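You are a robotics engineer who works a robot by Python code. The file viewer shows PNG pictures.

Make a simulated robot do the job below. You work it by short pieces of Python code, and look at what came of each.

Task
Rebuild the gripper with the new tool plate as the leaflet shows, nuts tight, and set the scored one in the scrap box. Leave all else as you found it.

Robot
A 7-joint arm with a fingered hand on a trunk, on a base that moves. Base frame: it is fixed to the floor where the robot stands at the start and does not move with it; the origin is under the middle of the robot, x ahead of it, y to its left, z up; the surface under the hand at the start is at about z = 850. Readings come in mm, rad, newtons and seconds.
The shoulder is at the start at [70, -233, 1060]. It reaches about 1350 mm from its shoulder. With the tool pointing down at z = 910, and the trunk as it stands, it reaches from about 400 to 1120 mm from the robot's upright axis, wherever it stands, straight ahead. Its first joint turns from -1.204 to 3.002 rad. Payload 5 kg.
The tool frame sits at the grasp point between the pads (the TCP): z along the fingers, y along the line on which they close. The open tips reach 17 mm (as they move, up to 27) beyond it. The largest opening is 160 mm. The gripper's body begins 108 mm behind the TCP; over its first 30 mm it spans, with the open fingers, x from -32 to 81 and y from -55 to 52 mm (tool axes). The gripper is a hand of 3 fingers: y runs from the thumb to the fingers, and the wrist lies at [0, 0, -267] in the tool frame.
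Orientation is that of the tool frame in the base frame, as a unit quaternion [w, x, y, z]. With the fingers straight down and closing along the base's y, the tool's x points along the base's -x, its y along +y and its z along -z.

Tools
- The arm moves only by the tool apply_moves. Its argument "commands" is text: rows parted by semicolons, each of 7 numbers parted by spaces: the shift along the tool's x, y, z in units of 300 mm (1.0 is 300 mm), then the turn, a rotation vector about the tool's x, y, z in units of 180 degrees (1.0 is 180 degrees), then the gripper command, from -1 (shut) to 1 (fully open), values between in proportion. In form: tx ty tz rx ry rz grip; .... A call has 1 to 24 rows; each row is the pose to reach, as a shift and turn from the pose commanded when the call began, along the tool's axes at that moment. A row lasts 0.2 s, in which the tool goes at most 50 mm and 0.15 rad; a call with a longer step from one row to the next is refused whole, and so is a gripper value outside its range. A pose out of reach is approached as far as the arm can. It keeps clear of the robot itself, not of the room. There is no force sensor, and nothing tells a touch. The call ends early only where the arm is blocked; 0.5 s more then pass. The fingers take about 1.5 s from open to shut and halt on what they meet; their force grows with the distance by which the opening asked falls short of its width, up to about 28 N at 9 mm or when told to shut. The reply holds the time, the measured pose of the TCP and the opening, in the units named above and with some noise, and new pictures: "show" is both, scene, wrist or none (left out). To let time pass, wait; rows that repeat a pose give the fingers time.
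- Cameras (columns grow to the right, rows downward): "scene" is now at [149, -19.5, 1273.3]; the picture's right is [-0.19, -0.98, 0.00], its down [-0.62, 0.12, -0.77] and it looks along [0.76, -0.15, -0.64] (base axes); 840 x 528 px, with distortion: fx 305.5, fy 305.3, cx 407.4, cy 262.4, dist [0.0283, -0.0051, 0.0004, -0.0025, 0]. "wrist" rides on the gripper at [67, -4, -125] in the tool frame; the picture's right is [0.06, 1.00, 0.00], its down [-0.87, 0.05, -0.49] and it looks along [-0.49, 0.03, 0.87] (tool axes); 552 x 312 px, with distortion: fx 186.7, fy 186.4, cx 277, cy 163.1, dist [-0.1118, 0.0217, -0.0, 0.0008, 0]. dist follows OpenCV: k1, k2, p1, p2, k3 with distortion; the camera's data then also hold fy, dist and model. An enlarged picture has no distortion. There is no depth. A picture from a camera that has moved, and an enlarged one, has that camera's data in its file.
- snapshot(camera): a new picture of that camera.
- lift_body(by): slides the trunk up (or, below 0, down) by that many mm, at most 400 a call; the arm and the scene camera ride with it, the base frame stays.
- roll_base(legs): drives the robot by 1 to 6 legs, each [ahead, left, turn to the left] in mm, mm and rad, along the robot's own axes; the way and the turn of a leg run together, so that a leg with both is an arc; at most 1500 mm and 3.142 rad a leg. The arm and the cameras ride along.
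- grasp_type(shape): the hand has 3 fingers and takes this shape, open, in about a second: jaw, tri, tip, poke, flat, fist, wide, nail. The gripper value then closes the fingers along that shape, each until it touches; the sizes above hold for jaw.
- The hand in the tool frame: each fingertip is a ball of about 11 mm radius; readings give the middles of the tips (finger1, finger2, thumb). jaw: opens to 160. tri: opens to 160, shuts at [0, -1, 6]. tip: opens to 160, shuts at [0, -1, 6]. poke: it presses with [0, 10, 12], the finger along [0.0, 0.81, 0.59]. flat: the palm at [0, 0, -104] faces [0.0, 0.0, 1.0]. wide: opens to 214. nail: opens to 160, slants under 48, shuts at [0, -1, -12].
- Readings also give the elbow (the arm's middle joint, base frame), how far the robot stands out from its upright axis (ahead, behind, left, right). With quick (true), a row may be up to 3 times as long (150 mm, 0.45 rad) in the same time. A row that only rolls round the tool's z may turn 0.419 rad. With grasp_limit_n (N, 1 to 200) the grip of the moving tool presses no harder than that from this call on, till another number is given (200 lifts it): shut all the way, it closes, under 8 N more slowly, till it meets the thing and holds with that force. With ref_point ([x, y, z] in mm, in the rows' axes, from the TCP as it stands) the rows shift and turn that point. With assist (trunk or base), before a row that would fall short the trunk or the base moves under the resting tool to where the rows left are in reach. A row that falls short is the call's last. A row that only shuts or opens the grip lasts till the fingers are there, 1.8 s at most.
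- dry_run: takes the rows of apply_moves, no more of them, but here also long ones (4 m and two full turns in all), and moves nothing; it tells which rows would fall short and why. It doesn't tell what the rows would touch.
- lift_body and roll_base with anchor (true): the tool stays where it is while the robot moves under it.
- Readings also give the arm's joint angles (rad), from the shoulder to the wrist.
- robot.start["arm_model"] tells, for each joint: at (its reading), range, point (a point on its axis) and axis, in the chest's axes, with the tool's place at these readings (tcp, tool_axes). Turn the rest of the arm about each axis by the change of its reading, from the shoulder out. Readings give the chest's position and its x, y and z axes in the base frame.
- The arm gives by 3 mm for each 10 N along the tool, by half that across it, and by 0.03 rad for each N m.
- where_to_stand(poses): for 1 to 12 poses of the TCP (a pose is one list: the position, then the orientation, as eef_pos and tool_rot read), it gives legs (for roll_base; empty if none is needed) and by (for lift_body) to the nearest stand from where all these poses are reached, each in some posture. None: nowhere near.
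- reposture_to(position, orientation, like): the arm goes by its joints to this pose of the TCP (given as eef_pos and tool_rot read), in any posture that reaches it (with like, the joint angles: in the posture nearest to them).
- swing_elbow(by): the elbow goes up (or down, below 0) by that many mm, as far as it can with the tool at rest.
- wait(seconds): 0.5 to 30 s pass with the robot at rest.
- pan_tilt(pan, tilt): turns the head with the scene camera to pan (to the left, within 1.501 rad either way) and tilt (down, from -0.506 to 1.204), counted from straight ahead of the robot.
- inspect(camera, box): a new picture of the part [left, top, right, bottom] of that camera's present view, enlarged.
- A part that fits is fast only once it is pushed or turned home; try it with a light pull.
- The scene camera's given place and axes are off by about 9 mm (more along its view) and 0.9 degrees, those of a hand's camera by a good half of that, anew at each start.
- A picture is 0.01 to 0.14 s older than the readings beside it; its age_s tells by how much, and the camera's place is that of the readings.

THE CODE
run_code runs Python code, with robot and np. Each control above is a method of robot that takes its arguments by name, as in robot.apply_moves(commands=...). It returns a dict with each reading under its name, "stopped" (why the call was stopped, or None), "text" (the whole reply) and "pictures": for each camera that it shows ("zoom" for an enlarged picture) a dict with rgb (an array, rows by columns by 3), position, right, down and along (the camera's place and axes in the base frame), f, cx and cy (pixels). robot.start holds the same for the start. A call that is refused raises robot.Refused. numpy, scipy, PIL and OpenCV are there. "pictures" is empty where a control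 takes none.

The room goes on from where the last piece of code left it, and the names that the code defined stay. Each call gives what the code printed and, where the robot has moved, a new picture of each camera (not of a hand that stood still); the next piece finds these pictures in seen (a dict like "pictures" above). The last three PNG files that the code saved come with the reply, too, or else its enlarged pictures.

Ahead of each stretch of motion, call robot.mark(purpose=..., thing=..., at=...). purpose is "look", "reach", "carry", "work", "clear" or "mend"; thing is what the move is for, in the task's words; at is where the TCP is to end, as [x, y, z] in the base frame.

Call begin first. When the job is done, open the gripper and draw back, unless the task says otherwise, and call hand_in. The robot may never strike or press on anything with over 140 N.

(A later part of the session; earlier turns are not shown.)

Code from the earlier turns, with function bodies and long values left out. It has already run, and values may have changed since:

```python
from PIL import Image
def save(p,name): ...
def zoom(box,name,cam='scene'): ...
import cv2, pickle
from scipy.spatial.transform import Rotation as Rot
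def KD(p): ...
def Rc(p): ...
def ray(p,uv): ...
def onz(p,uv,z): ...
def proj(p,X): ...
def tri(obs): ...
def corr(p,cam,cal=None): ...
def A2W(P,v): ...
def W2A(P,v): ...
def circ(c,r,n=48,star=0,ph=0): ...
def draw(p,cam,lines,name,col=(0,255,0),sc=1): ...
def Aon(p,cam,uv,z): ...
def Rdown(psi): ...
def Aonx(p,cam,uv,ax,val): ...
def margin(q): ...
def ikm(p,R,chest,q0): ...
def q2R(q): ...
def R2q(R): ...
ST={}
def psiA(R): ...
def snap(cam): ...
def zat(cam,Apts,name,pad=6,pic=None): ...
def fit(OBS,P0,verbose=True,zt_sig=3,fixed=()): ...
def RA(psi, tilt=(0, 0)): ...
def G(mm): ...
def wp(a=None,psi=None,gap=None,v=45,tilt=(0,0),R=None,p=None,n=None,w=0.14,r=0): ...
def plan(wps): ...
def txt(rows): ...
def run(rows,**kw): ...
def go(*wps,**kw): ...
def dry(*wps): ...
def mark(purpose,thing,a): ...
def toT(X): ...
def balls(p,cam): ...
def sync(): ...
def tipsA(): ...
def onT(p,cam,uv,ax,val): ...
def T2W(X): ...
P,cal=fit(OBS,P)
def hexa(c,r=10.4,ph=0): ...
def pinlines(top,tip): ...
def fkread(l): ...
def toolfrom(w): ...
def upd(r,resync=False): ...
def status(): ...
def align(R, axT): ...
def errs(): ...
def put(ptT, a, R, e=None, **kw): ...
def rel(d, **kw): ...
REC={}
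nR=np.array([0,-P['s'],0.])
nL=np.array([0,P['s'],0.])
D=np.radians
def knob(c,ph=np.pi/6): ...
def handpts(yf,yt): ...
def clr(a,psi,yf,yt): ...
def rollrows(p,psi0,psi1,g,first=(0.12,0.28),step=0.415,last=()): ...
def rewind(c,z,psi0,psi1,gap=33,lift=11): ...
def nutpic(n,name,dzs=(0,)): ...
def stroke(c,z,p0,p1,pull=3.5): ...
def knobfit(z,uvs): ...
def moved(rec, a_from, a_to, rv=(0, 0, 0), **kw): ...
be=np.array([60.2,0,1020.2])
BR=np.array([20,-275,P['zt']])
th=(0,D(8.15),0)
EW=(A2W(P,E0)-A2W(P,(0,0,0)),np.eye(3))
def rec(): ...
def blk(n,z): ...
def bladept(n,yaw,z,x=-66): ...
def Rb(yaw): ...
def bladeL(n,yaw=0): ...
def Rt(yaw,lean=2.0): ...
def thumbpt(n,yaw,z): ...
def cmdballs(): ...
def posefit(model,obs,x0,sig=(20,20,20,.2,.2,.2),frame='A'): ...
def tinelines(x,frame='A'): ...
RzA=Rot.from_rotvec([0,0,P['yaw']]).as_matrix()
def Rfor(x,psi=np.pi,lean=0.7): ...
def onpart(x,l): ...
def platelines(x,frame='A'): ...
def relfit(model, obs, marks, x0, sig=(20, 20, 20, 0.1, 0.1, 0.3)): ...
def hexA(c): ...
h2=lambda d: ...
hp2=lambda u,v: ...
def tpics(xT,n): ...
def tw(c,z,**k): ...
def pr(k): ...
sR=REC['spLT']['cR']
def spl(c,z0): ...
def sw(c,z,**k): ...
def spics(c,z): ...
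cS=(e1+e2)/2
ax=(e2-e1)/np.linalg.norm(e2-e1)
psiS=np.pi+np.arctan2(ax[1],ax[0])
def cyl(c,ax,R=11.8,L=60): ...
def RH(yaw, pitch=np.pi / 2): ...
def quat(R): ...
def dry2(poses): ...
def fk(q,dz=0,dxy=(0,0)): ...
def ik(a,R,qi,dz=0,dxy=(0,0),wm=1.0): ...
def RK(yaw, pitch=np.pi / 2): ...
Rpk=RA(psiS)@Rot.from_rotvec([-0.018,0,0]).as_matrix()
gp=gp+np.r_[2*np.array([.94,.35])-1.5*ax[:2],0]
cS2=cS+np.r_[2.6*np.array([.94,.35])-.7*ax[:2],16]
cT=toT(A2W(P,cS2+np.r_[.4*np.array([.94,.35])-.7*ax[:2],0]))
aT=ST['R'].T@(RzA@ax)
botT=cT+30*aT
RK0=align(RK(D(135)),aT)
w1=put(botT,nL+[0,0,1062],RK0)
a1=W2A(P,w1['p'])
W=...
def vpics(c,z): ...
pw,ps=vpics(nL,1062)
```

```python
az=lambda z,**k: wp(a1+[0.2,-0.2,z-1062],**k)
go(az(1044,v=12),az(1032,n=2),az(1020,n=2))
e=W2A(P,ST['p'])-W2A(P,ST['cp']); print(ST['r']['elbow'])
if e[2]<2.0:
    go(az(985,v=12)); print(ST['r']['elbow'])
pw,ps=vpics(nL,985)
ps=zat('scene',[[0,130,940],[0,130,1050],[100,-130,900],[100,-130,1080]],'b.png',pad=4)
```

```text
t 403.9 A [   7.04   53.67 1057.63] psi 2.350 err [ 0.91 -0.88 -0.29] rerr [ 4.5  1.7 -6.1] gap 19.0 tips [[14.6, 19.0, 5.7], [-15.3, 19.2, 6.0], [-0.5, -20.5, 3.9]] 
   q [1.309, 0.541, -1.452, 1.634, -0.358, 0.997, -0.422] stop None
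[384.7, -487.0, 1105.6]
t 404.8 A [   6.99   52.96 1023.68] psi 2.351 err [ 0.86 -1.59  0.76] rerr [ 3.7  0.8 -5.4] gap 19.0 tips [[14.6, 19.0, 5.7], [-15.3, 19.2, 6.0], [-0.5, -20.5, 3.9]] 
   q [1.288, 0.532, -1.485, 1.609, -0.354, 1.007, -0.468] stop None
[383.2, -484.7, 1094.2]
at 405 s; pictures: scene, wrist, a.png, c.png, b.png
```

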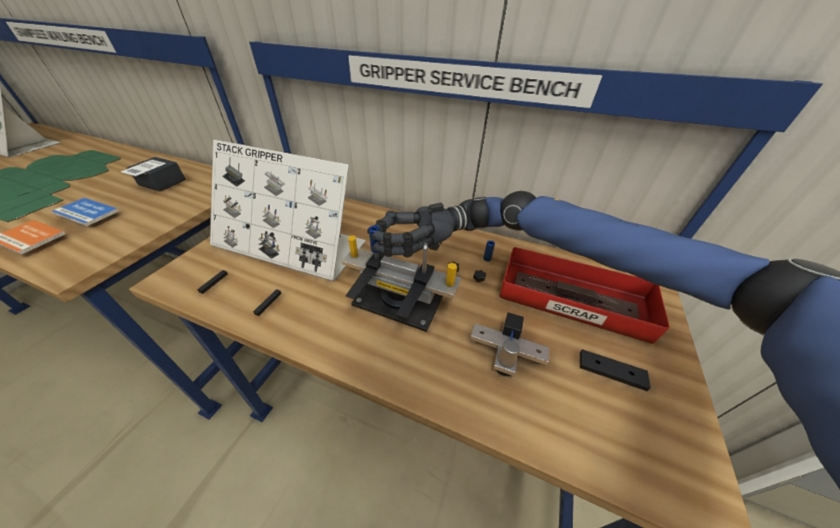

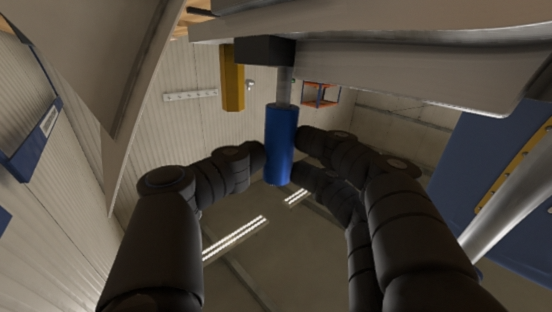

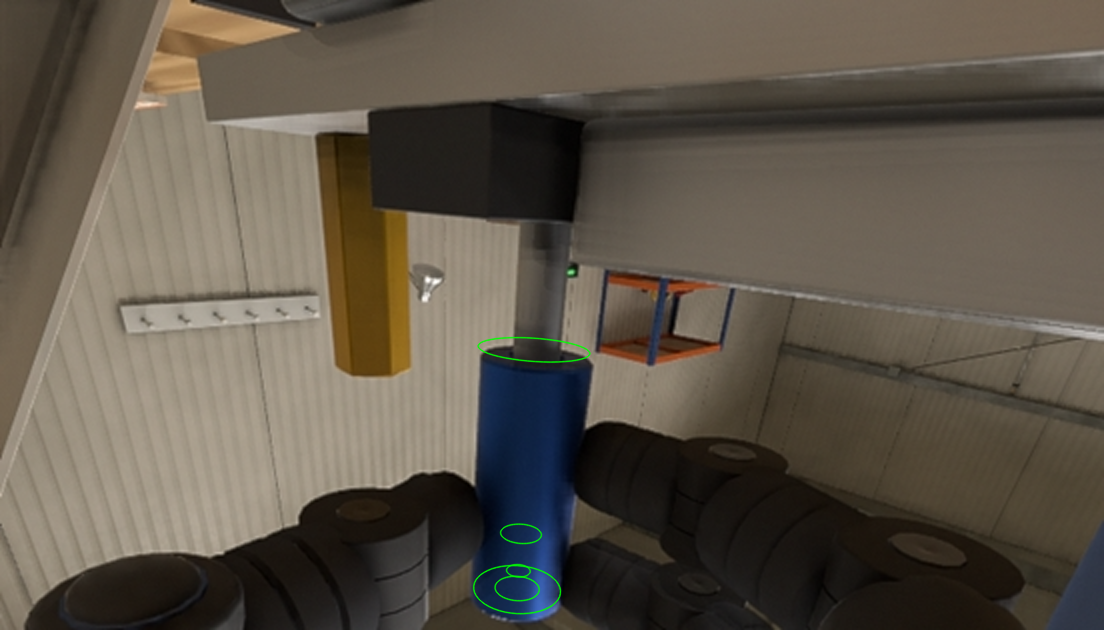

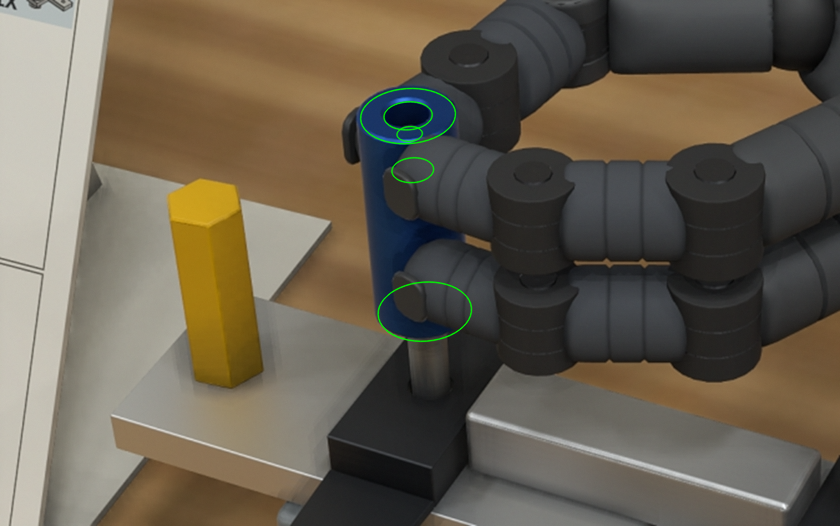

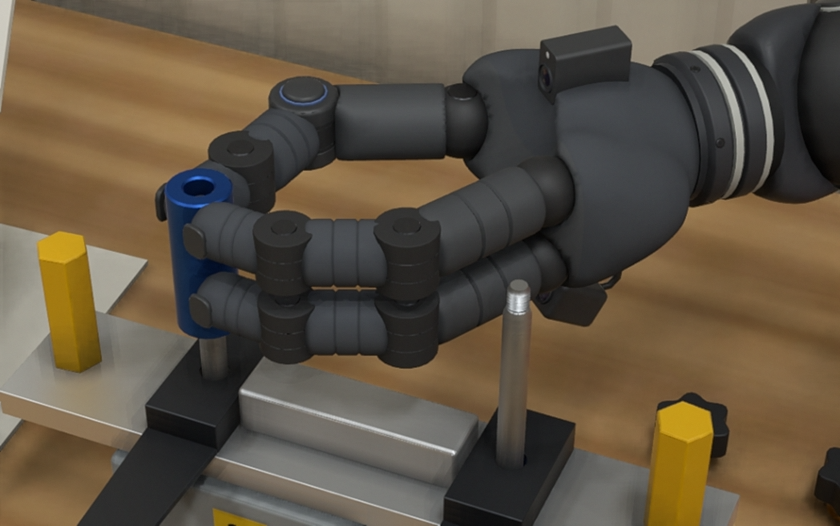

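```python
go(az(967,v=10),az(960,n=2),wp(gap=36,n=1))
sp=W2A(P,REC['spLg']['cp'])+[-0.5,-76,0]; print(sp)
mark('clear','left spacer',[35,25,1070])
W=[wp([16,44,1020],v=18,r=10),wp([45,15,1075],gap=42,v=35,r=25)]
mark('reach','right spacer',sp)
W+=[wp([140,-80,1075],R=RK(D(115),D(48)),v=40,r=40),wp(sp+[-10,8,120],R=sR,v=40,r=30),wp(sp+[0,0,56],v=30)]
dry(*W); go(*W)
SR2=np.array([233,-171.3,850.1])
pw=zat('wrist',[[265,-145,850],[205,-145,915],[205,-200,850],[265,-200,915]],'a.png',pad=8)
draw(pw,'wrist',spl(SR2,850.1),'a.png',sc=2)
ps=zat('scene',[[0,130,940],[0,130,1050],[-30,-130,900],[0,-130,1050]],'b.png',pad=4)
```

```text
t 406.6 A [  5.84  55.22 999.09] psi 2.351 err [-0.29  0.67  1.17] rerr [ 2.6  0.9 -5.3] gap 35.8 tips [[14.9, 28.6, 5.0], [-15.1, 27.6, 6.3], [0.3, -28.6, 4.8]] 
   q [1.274, 0.525, -1.51, 1.592, -0.351, 1.012, -0.501] stop None
[ 236.88 -171.7   884.23]
20 rows
every row is in reach
fingertips at the last pose, as now bent (base frame): [[657.0, -107.0, 937.0], [664.0, -77.0, 937.0], [717.0, -105.0, 935.0]]
t 411.2 A [ 235.82 -172.07  941.56] psi 1.568 err [-1.06 -0.37  1.33] rerr [ 0.7 -6.  -2.8] gap 42.1 tips [[14.7, 33.1, 5.8], [-14.2, 32.2, 6.2], [-0.2, -33.0, 4.4]] 
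   q [1.984, 0.346, -2.129, 1.492, -1.204, 0.457, -0.222] stop None
at 411 s; pictures: scene, wrist, a.png, b.png
```

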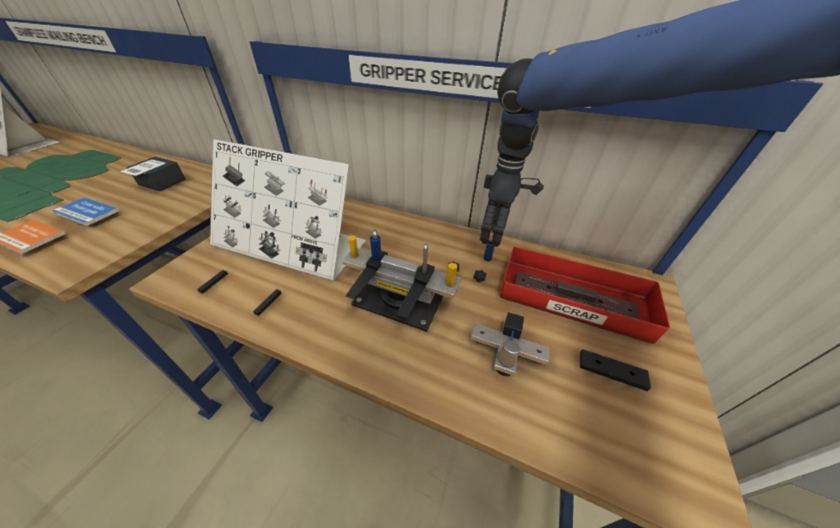

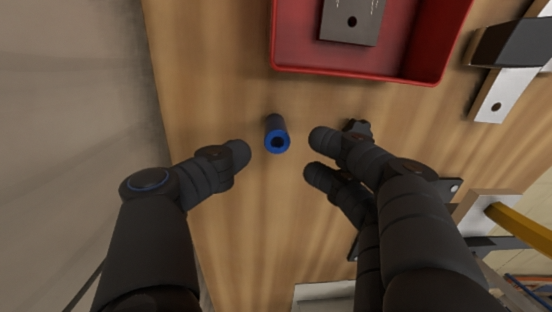

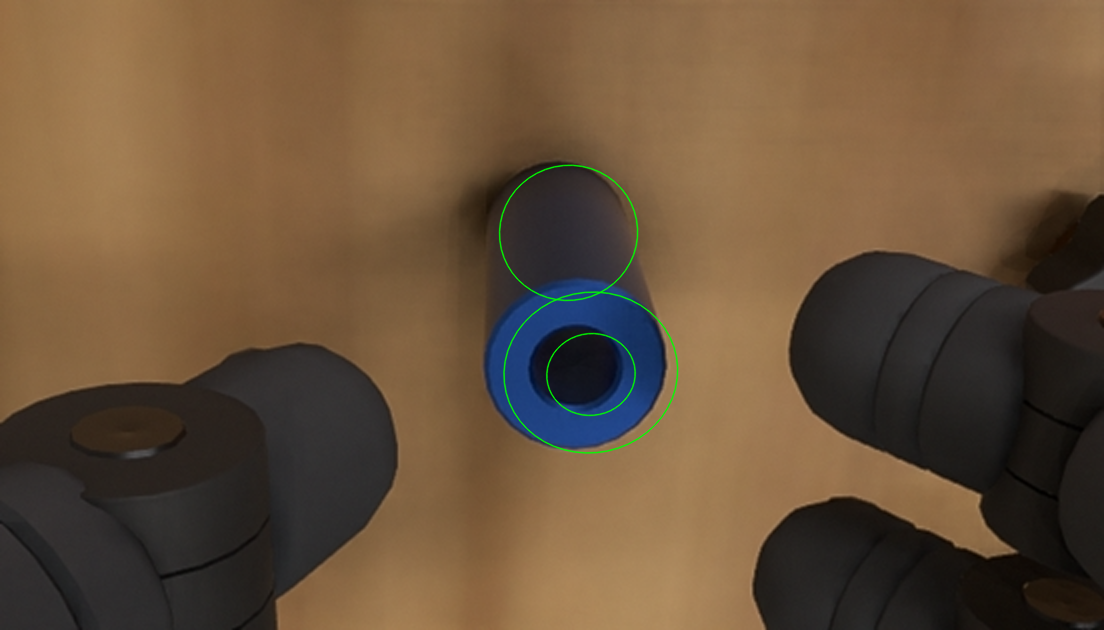

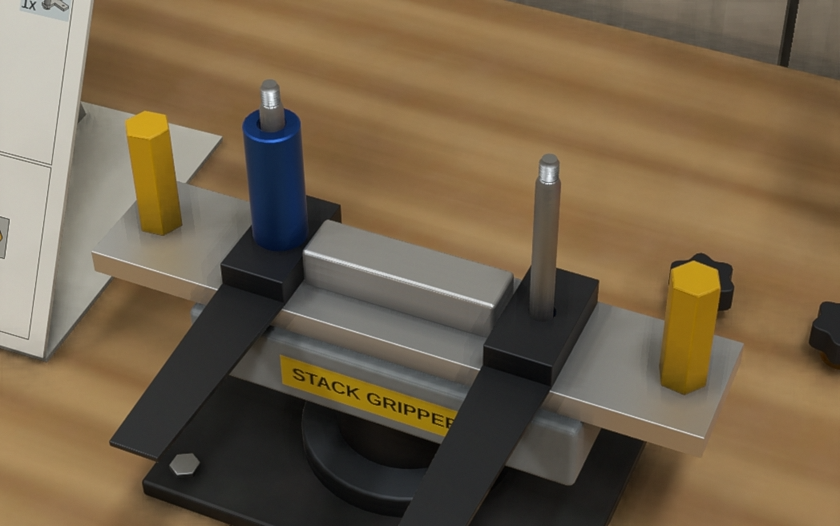

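```python
tT=toT(A2W(P,Aon(pw,'wrist',hp2(575,366),910.1))); print(tT)
dn=ST['cR'].T@np.array([0,0,-1.])
atgrip=tT+dn*(5-(tT[2]-56))/dn[2]-dn*56; print(atgrip)
corrT=np.array([atgrip[0]+0.6,atgrip[1]-3.0,0]); dA=RzA.T@ST['cR']@corrT; dA[2]=0; print(dA)
sp=sp+dA
go(wp(sp+[0,0,25],v=20),wp(sp+[0,0,6],gap=36,v=20),wp(sp,gap=32,n=1))
top=np.array((-0.3,4.6,-22.8)); bot=np.array((-0.9,1.1,37.2))
def spT(top,bot):
    c=(top+bot)/2; a_=(bot-top)/np.linalg.norm(bot-top); return [T2W(l) for l in cyl(c,a_)]
pw=zoom([225,105,345,205],'a.png','wrist'); draw(pw,'wrist',spT(top,bot),'a.png',sc=2)
```

```text
[ 0.38 -0.71 31.46]
[0.38 0.67 5.08]
[ 2.33 -0.98  0.  ]
t 412.5 A [ 237.65 -172.87  885.95] psi 1.569 err [-1.56 -0.19  1.72] rerr [ 0.5 -5.7 -1.9] gap 31.6 tips [[14.5, 24.4, 6.1], [-14.9, 24.2, 5.6], [-0.4, -25.1, 4.0]] 
   q [1.925, 0.342, -2.15, 1.485, -1.154, 0.408, -0.211] stop None
at 412 s; pictures: scene, wrist, a.png
```

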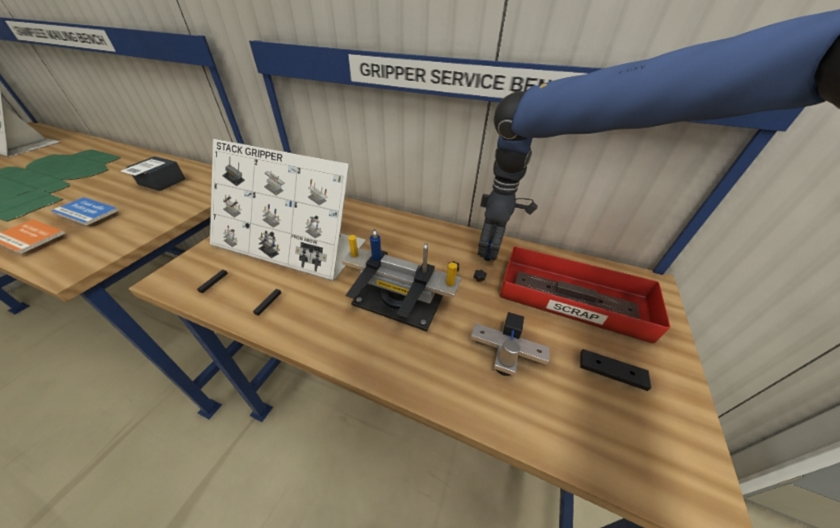

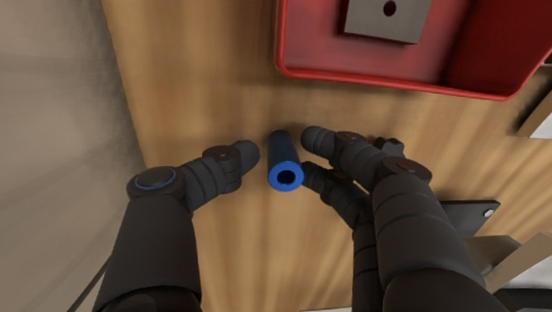

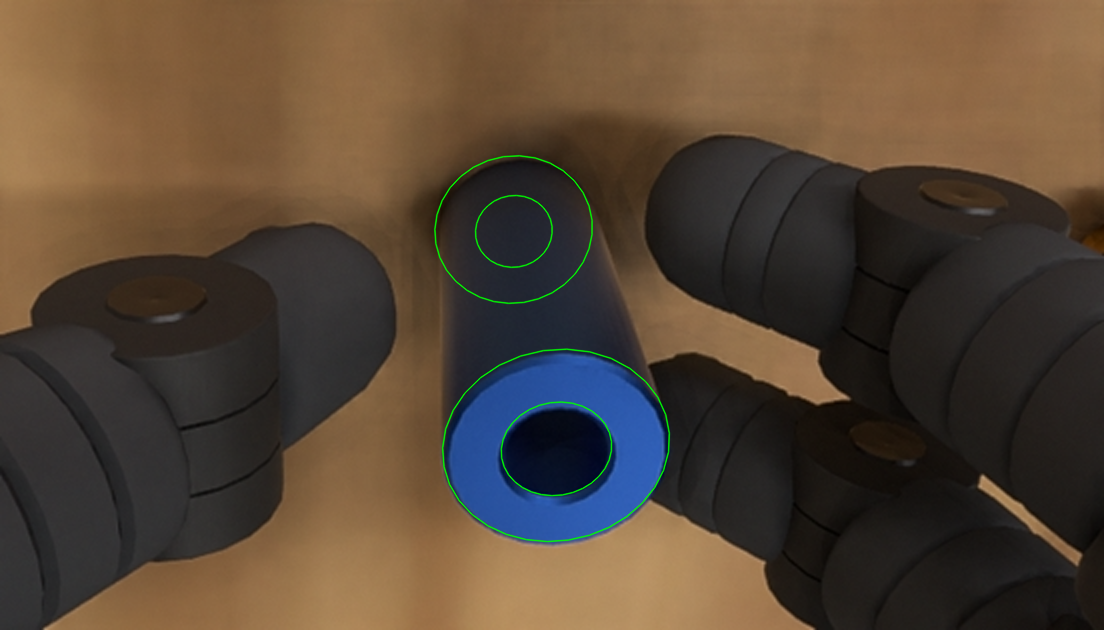

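```python
go(wp(gap=7,n=1),wp(n=1),grasp_limit_n=12)
REC['spRg']=rec()
pw0=zoom([225,105,345,205],'b.png','wrist'); draw(pw0,'wrist',spT(top,bot),'b.png',sc=2)
tp_=np.array(ST['r']['fingertips'])
if abs(tp_[0,1]-tp_[1,1])<3.5 and ST['r']['finger_gap']>9:
    go(wp(sp+[0,0,5],n=2))
pw=zoom([225,105,345,205],'a.png','wrist'); draw(pw,'wrist',spT(top,bot),'a.png',sc=2)
```

```text
t 413.8 A [ 237.54 -172.76  885.87] psi 1.569 err [-1.67 -0.09  1.64] rerr [ 0.8 -5.8 -1.8] gap 15.4 tips [[14.6, 16.8, 5.4], [-14.8, 16.0, 6.4], [-0.3, -18.8, 4.9]] 
   q [1.925, 0.342, -2.15, 1.485, -1.154, 0.408, -0.211] stop None
t 414.6 A [ 237.32 -172.55  889.9 ] psi 1.568 err [-1.89  0.13  0.67] rerr [ 1.  -4.6 -3. ] gap 14.9 tips [[14.5, 15.8, 5.9], [-14.8, 16.0, 6.4], [0.6, -17.7, 4.3]] 
   q [1.929, 0.344, -2.149, 1.487, -1.157, 0.412, -0.213] stop None
at 415 s; pictures: scene, wrist, b.png, a.png
```

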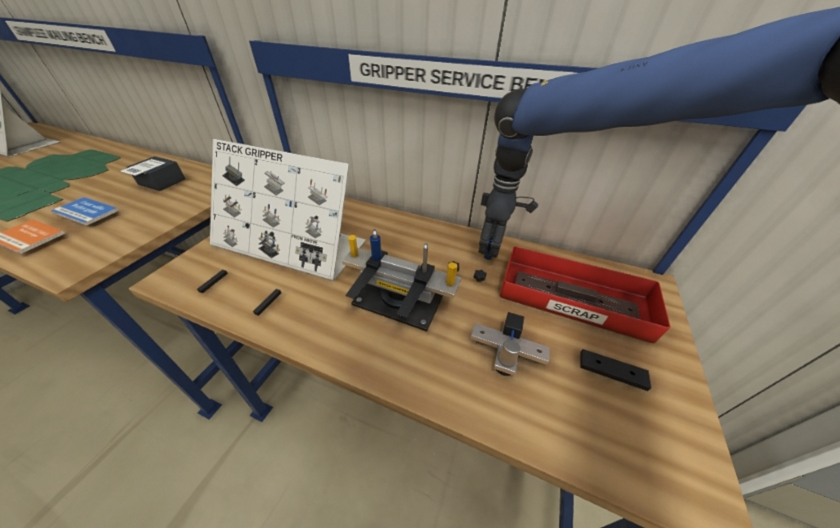

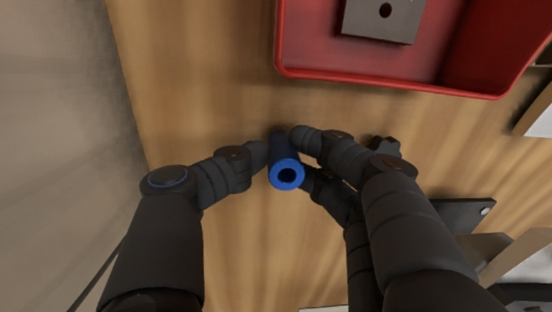

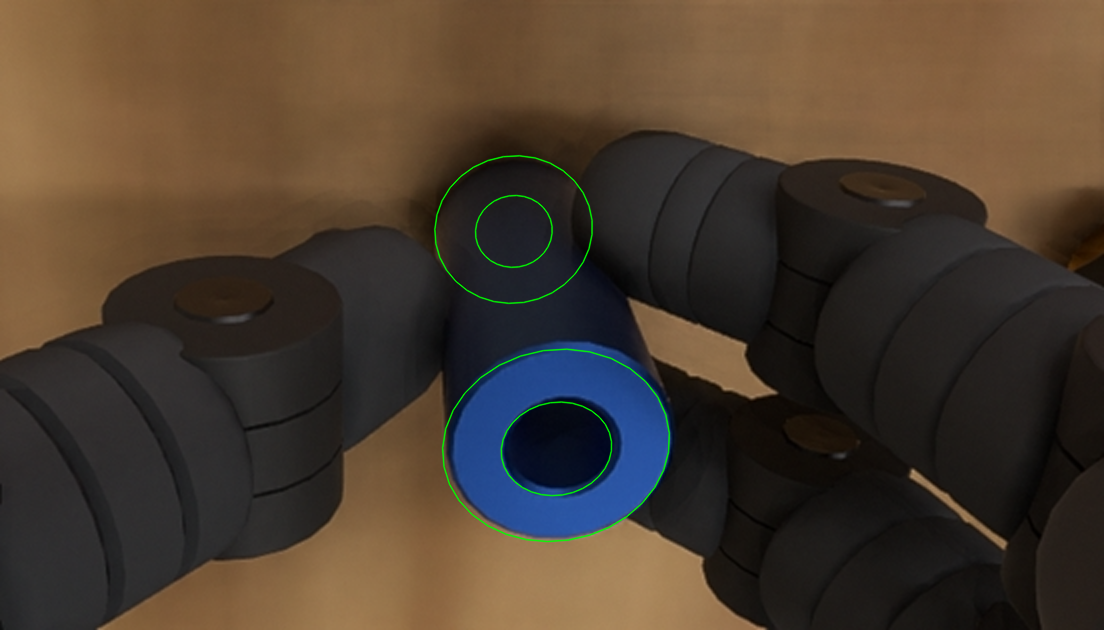

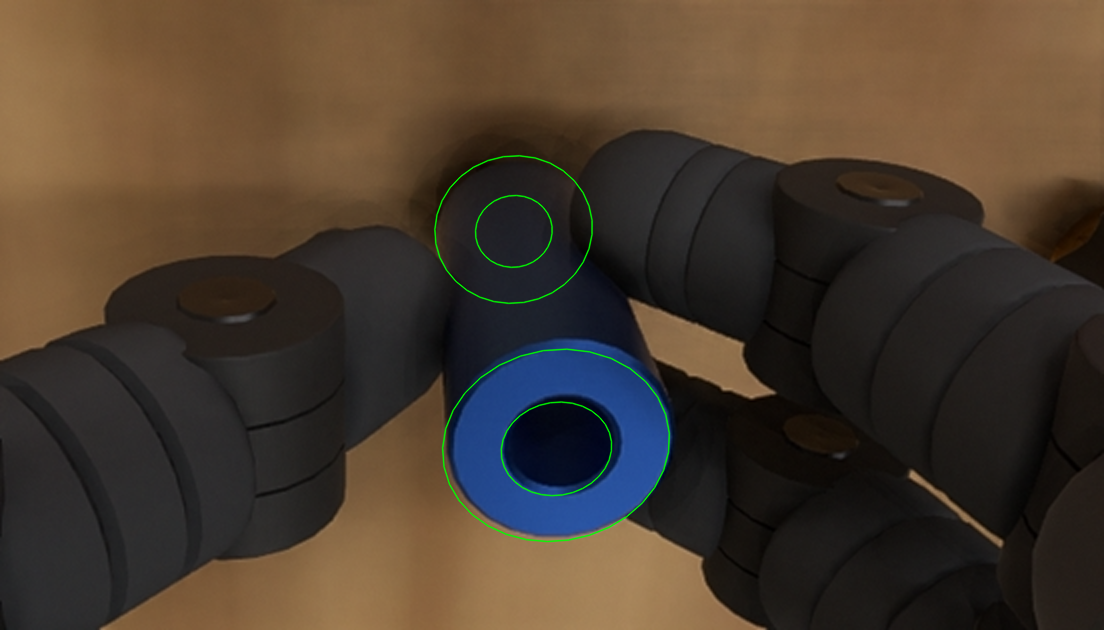

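```python
mark('carry','right spacer',[4,-60,996])
go(wp(sp+[0,0,30],v=10))
pw=zoom([225,105,345,205],'a.png','wrist'); draw(pw,'wrist',spT(top,bot),'a.png',sc=2)
```

```text
t 415.6 A [ 238.87 -172.49  916.66] psi 1.569 err [-0.34  0.19  2.43] rerr [ 0.8 -7.2 -1.7] gap 14.9 tips [[14.5, 15.8, 5.9], [-14.8, 16.0, 6.4], [0.6, -17.7, 4.3]] 
   q [1.955, 0.346, -2.138, 1.489, -1.182, 0.433, -0.22] stop None
at 416 s; pictures: scene, wrist, a.png
```

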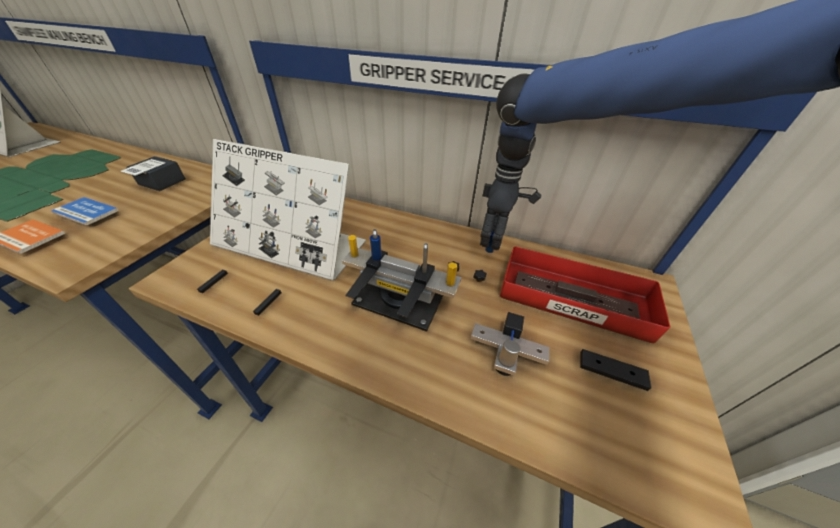

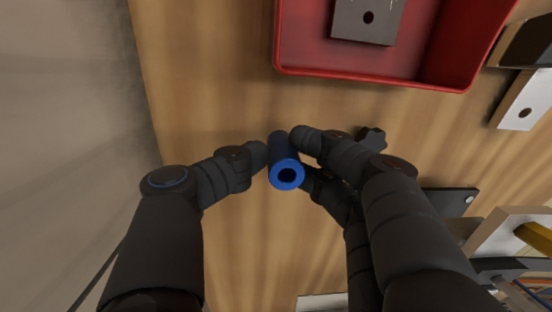

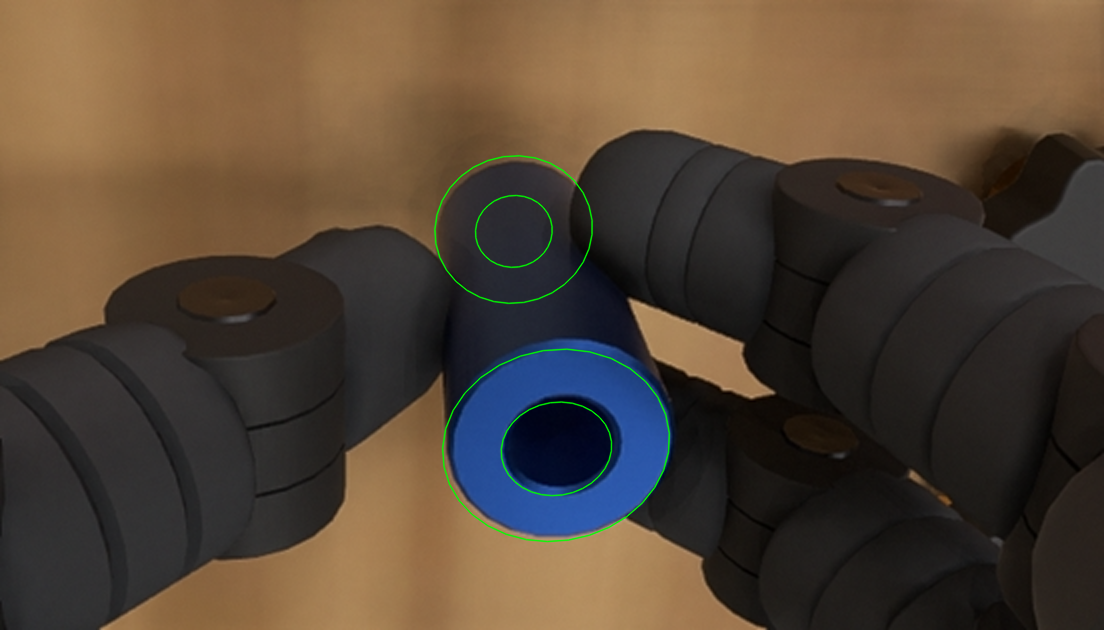

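```python
top=np.array((0.4,5.2,-23.5)); bot=np.array((-1.2,1.3,36.5))
Rs=align(sR,bot-top)
w1=put(bot,nR+[0,0,1047],Rs,EW); a1=W2A(P,w1['p']); print(a1)
W=[wp(sp+[-15,8,120],v=30,r=40),wp(a1+[70,-30,22],R=w1['R'],v=35,r=35),wp(a1+[0,0,14],v=25,r=6),wp(a1,n=2)]
go(*W)
pw,ps=spics(nR,1047)
```

```text
[   4.66  -60.31 1081.76]
t 419.2 A [   4.57  -59.49 1082.37] psi 1.566 err [-0.1   0.82  0.62] rerr [-2.6 -3.7 -2.6] gap 14.1 tips [[14.4, 16.5, 4.6], [-14.6, 16.2, 7.5], [0.6, -17.7, 4.3]] 
   q [2.224, 0.227, -1.965, 1.85, -1.183, 0.607, 0.267] stop None
at 419 s; pictures: scene, wrist, a.png, b.png, c.png
```

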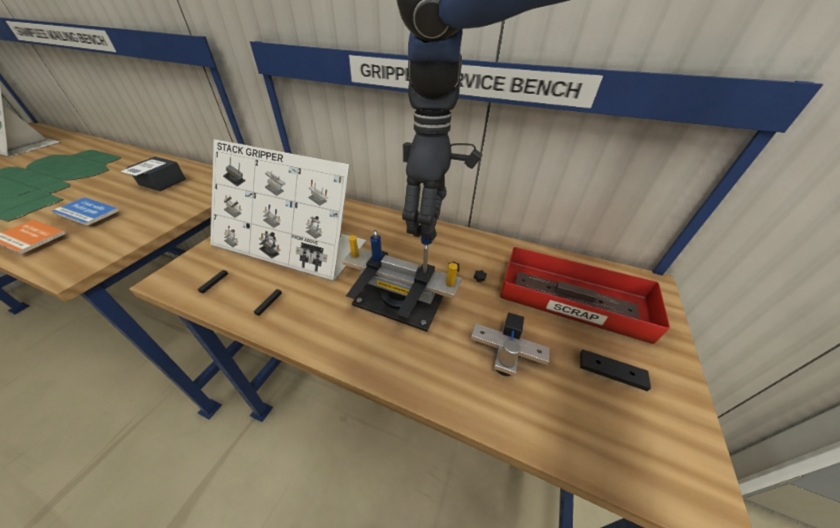

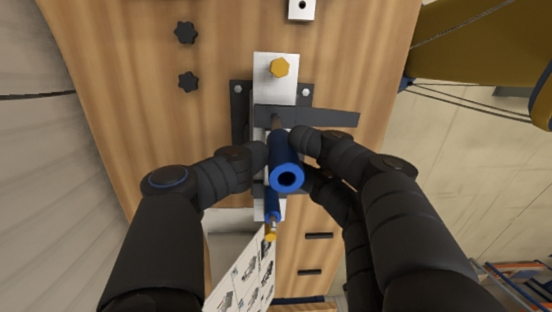

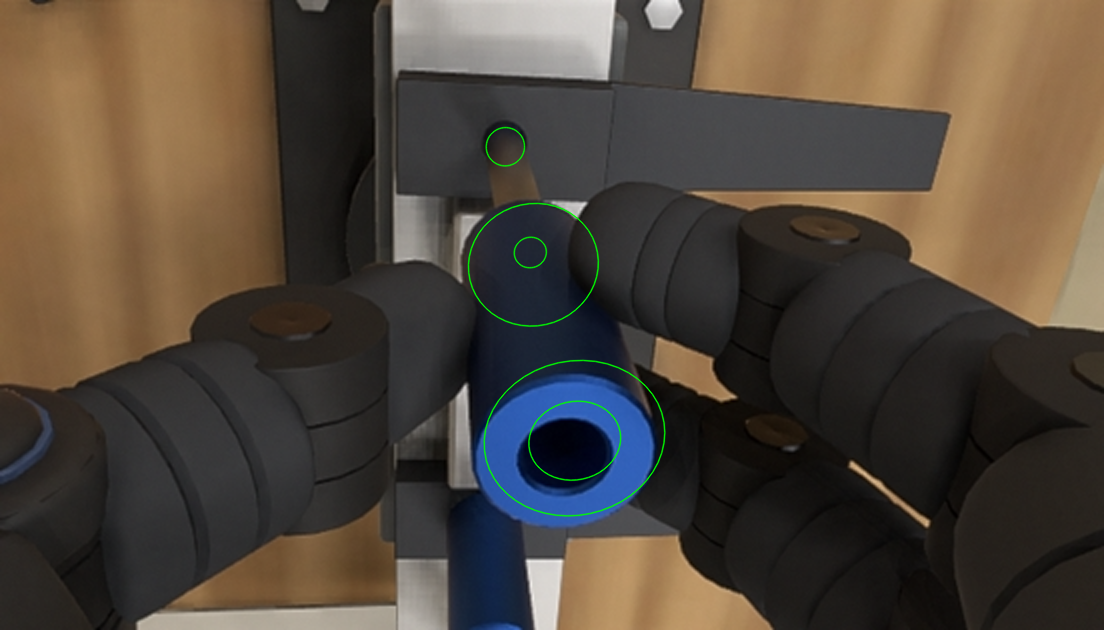

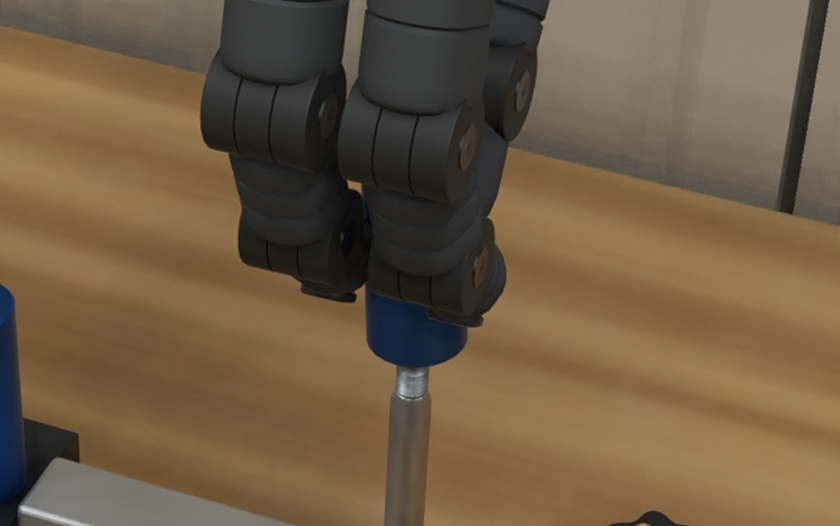

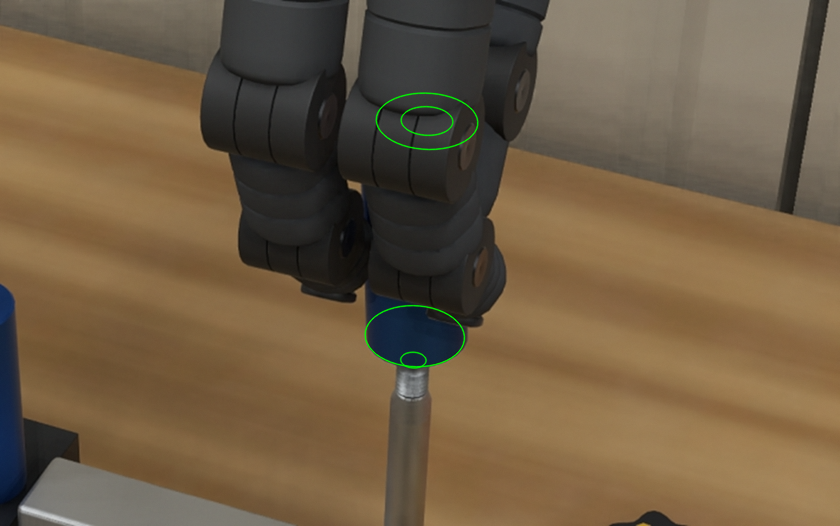

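```python
r0=rec(); fr=nR+[0.8,-0.3,1047]
sw=lambda z,**k: moved(r0,fr,nR+[0,0,z],rv=(D(1.9),0,0),**k)
go(sw(1041,n=1),sw(1030,n=2),sw(1018,n=2))
e=W2A(P,ST['p'])-W2A(P,ST['cp'])
if e[2]<3.8:
    go(sw(990,v=12))
pw,ps=spics(nR,990)
```

```text
t 420.4 A [   4.22  -59.11 1054.98] psi 1.567 err [0.35 2.05 2.24] rerr [ 1.4  3.1 -4.1] gap 14.1 tips [[14.4, 16.5, 4.6], [-14.6, 16.2, 7.5], [0.6, -17.7, 4.3]] 
   q [2.178, 0.255, -1.963, 1.881, -1.148, 0.55, 0.288] stop None
t 421.4 A [   3.52  -59.82 1025.91] psi 1.567 err [-0.34  1.35  1.17] rerr [ 4.4 -3.3 -4.4] gap 14.2 tips [[14.4, 16.5, 4.6], [-15.4, 16.3, 6.1], [0.6, -17.7, 4.3]] 
   q [2.149, 0.251, -1.983, 1.895, -1.122, 0.501, 0.302] stop None
at 421 s; pictures: scene, wrist, a.png, b.png, c.png
```

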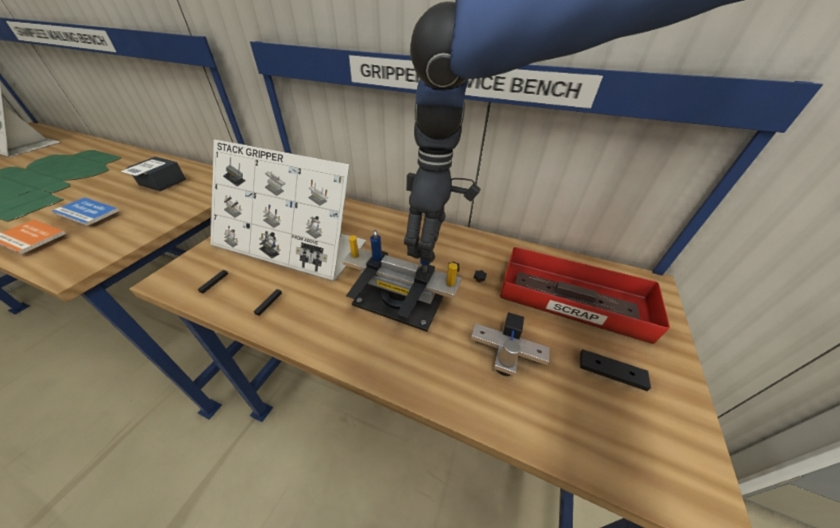

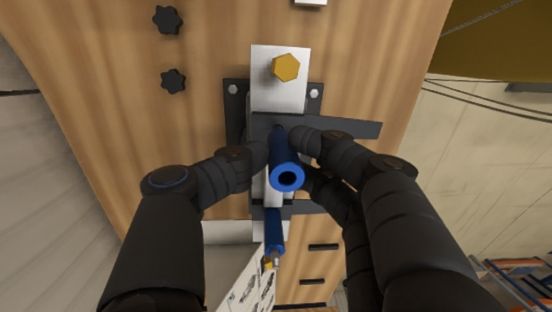

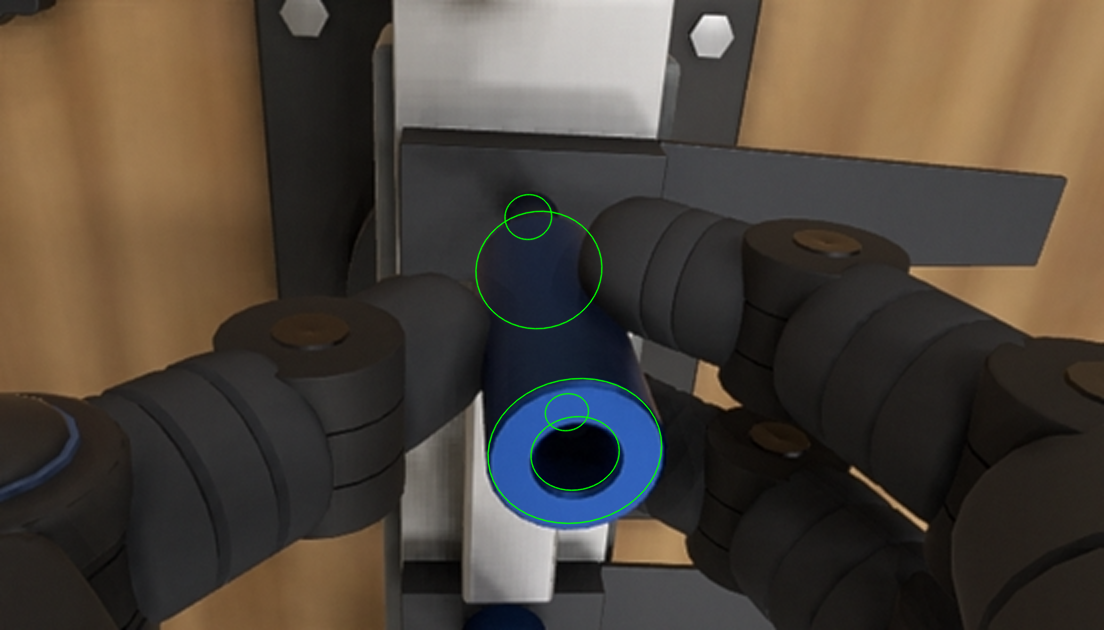

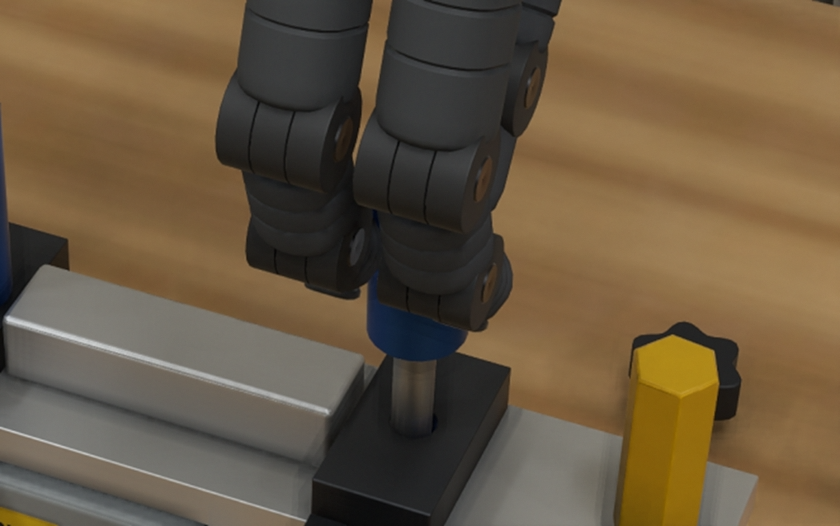

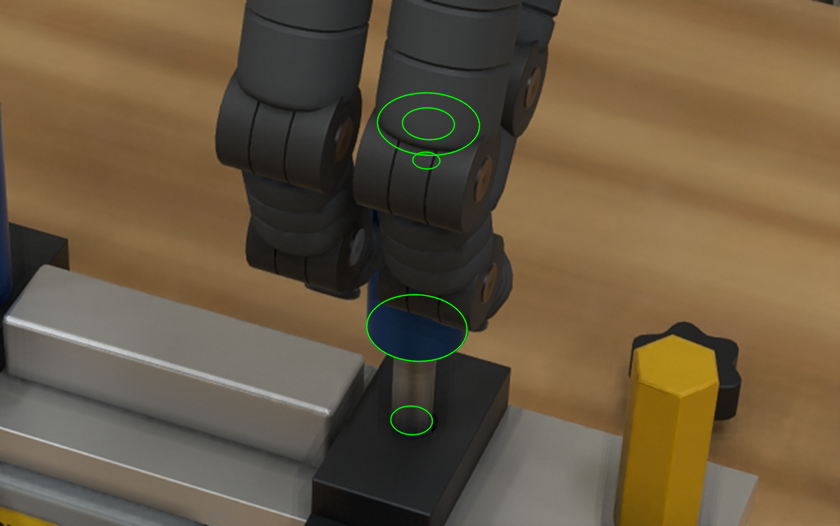

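```python
go(sw(967,v=12),sw(959.5,n=2),wp(gap=36,n=1))
bp=W2A(P,REC['bridgeT']['cp']); bR=REC['bridgeT']['cR']; bz=RzA.T@bR[:,2]
mark('clear','right spacer',[4,-60,1075])
W=[wp([4,-61,1040],gap=42,v=25),wp([0,-75,1082],gap=60,v=35,r=15)]
mark('reach','bridge',bp)
W+=[wp([-15,-240,1075],R=bR,gap=130,v=45,r=45),wp(bp-95*bz,gap=140,v=35)]
dry(*W); go(*W,grasp_limit_n=200)
ps=zat('scene',[[0,130,940],[0,130,1050],[-30,-130,900],[0,-130,1050]],'b.png',pad=4)
pw=zoom([150,60,410,230],'a.png','wrist')
def old(k,name,box=(150,60,410,230)):
    im=REC[k]['w']['rgb'][box[1]:box[3],box[0]:box[2]]; Image.fromarray(cv2.resize(im,None,fx=4,fy=4,interpolation=cv2.INTER_CUBIC)).save(name)
old('bridgeT','c.png')
```

```text
t 423.3 A [  2.82 -60.73 995.68] psi 1.568 err [-1.05  0.43  1.44] rerr [ 2.5 -3.7 -3.1] gap 35.3 tips [[15.1, 28.0, 5.7], [-14.4, 28.8, 8.0], [-0.4, -28.6, 4.7]] 
   q [2.11, 0.25, -1.993, 1.906, -1.11, 0.456, 0.312] stop None
11 rows
every row is in reach
fingertips at the last pose, as now bent (base frame): [[380.0, -147.0, 984.0], [386.0, -117.0, 983.0], [439.0, -145.0, 977.0]]
t 426.0 A [ -23.66 -274.48  985.91] psi 1.566 err [-0.76  0.52  0.96] rerr [ 1.5 -4.1 -4.8] gap 132.1 tips [[15.3, 79.4, 7.1], [-14.6, 79.6, 7.1], [-0.2, -80.8, 5.4]] 
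   q [2.182, 0.611, -2.096, 2.185, -1.143, 0.45, 0.183] stop None
Traceback (most recent call last):
  File "code154", line 12, in <module>
    old('bridgeT','c.png')
    ~~~^^^^^^^^^^^^^^^^^^^
  File "code154", line 11, in old
    im=REC[k]['w']['rgb'][box[1]:box[3],box[0]:box[2]]; Image.fromarray(cv2.resize(im,None,fx=4,fy=4,interpolation=cv2.INTER_CUBIC)).save(name)
       ~~~~~~^^^^^
KeyError: 'w'
at 426 s; pictures: scene, wrist, b.png, a.png
```

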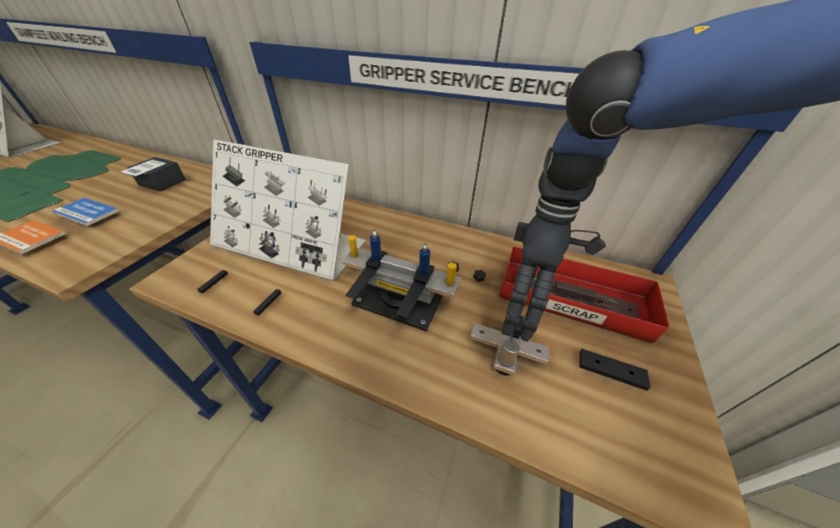

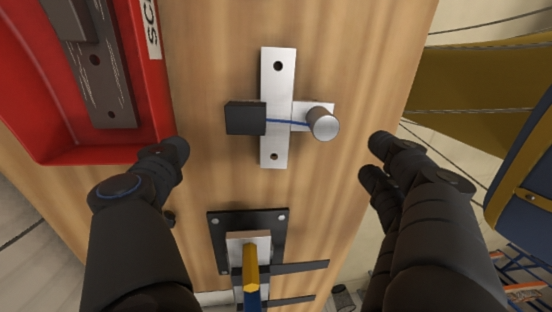

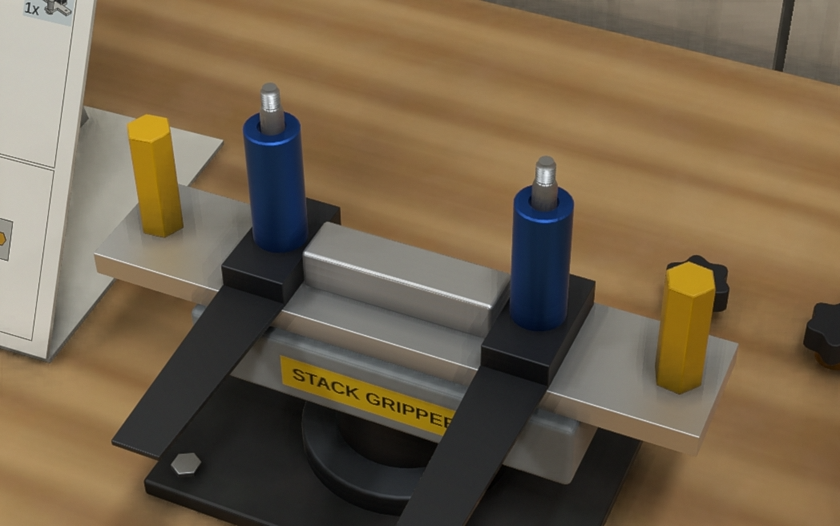

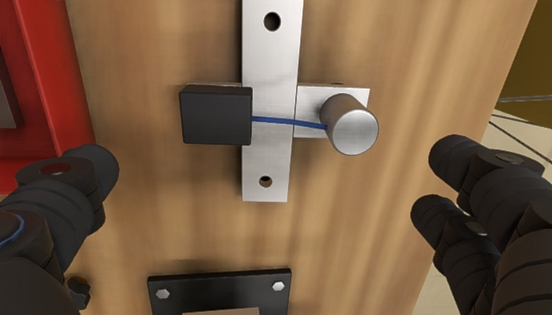

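```python
Qb=Rot.from_rotvec(th)
def bpt(X): return BR+Qb.apply(np.array(X,float)-be)
def blines(f): return [f(circ(nR+[0,0,1031.3],5.75)),f(circ(nL+[0,0,1031.3],5.75)),f(np.array([[19,82,1031.3],[19,-82,1031.3],[-19,-82,1031.3],[-19,82,1031.3],[19,82,1031.3]]))]
pw=zoom([200,35,360,180],'a.png','wrist'); draw(pw,'wrist',blines(lambda X:A2W(P,bpt(X))),'a.png',sc=3)
ps=zoom([462,305,558,382],'b.png','scene'); draw(ps,'scene',blines(lambda X:A2W(P,bpt(X))),'c.png')
```

```text
at 426 s; pictures: a.png, b.png, c.png
```

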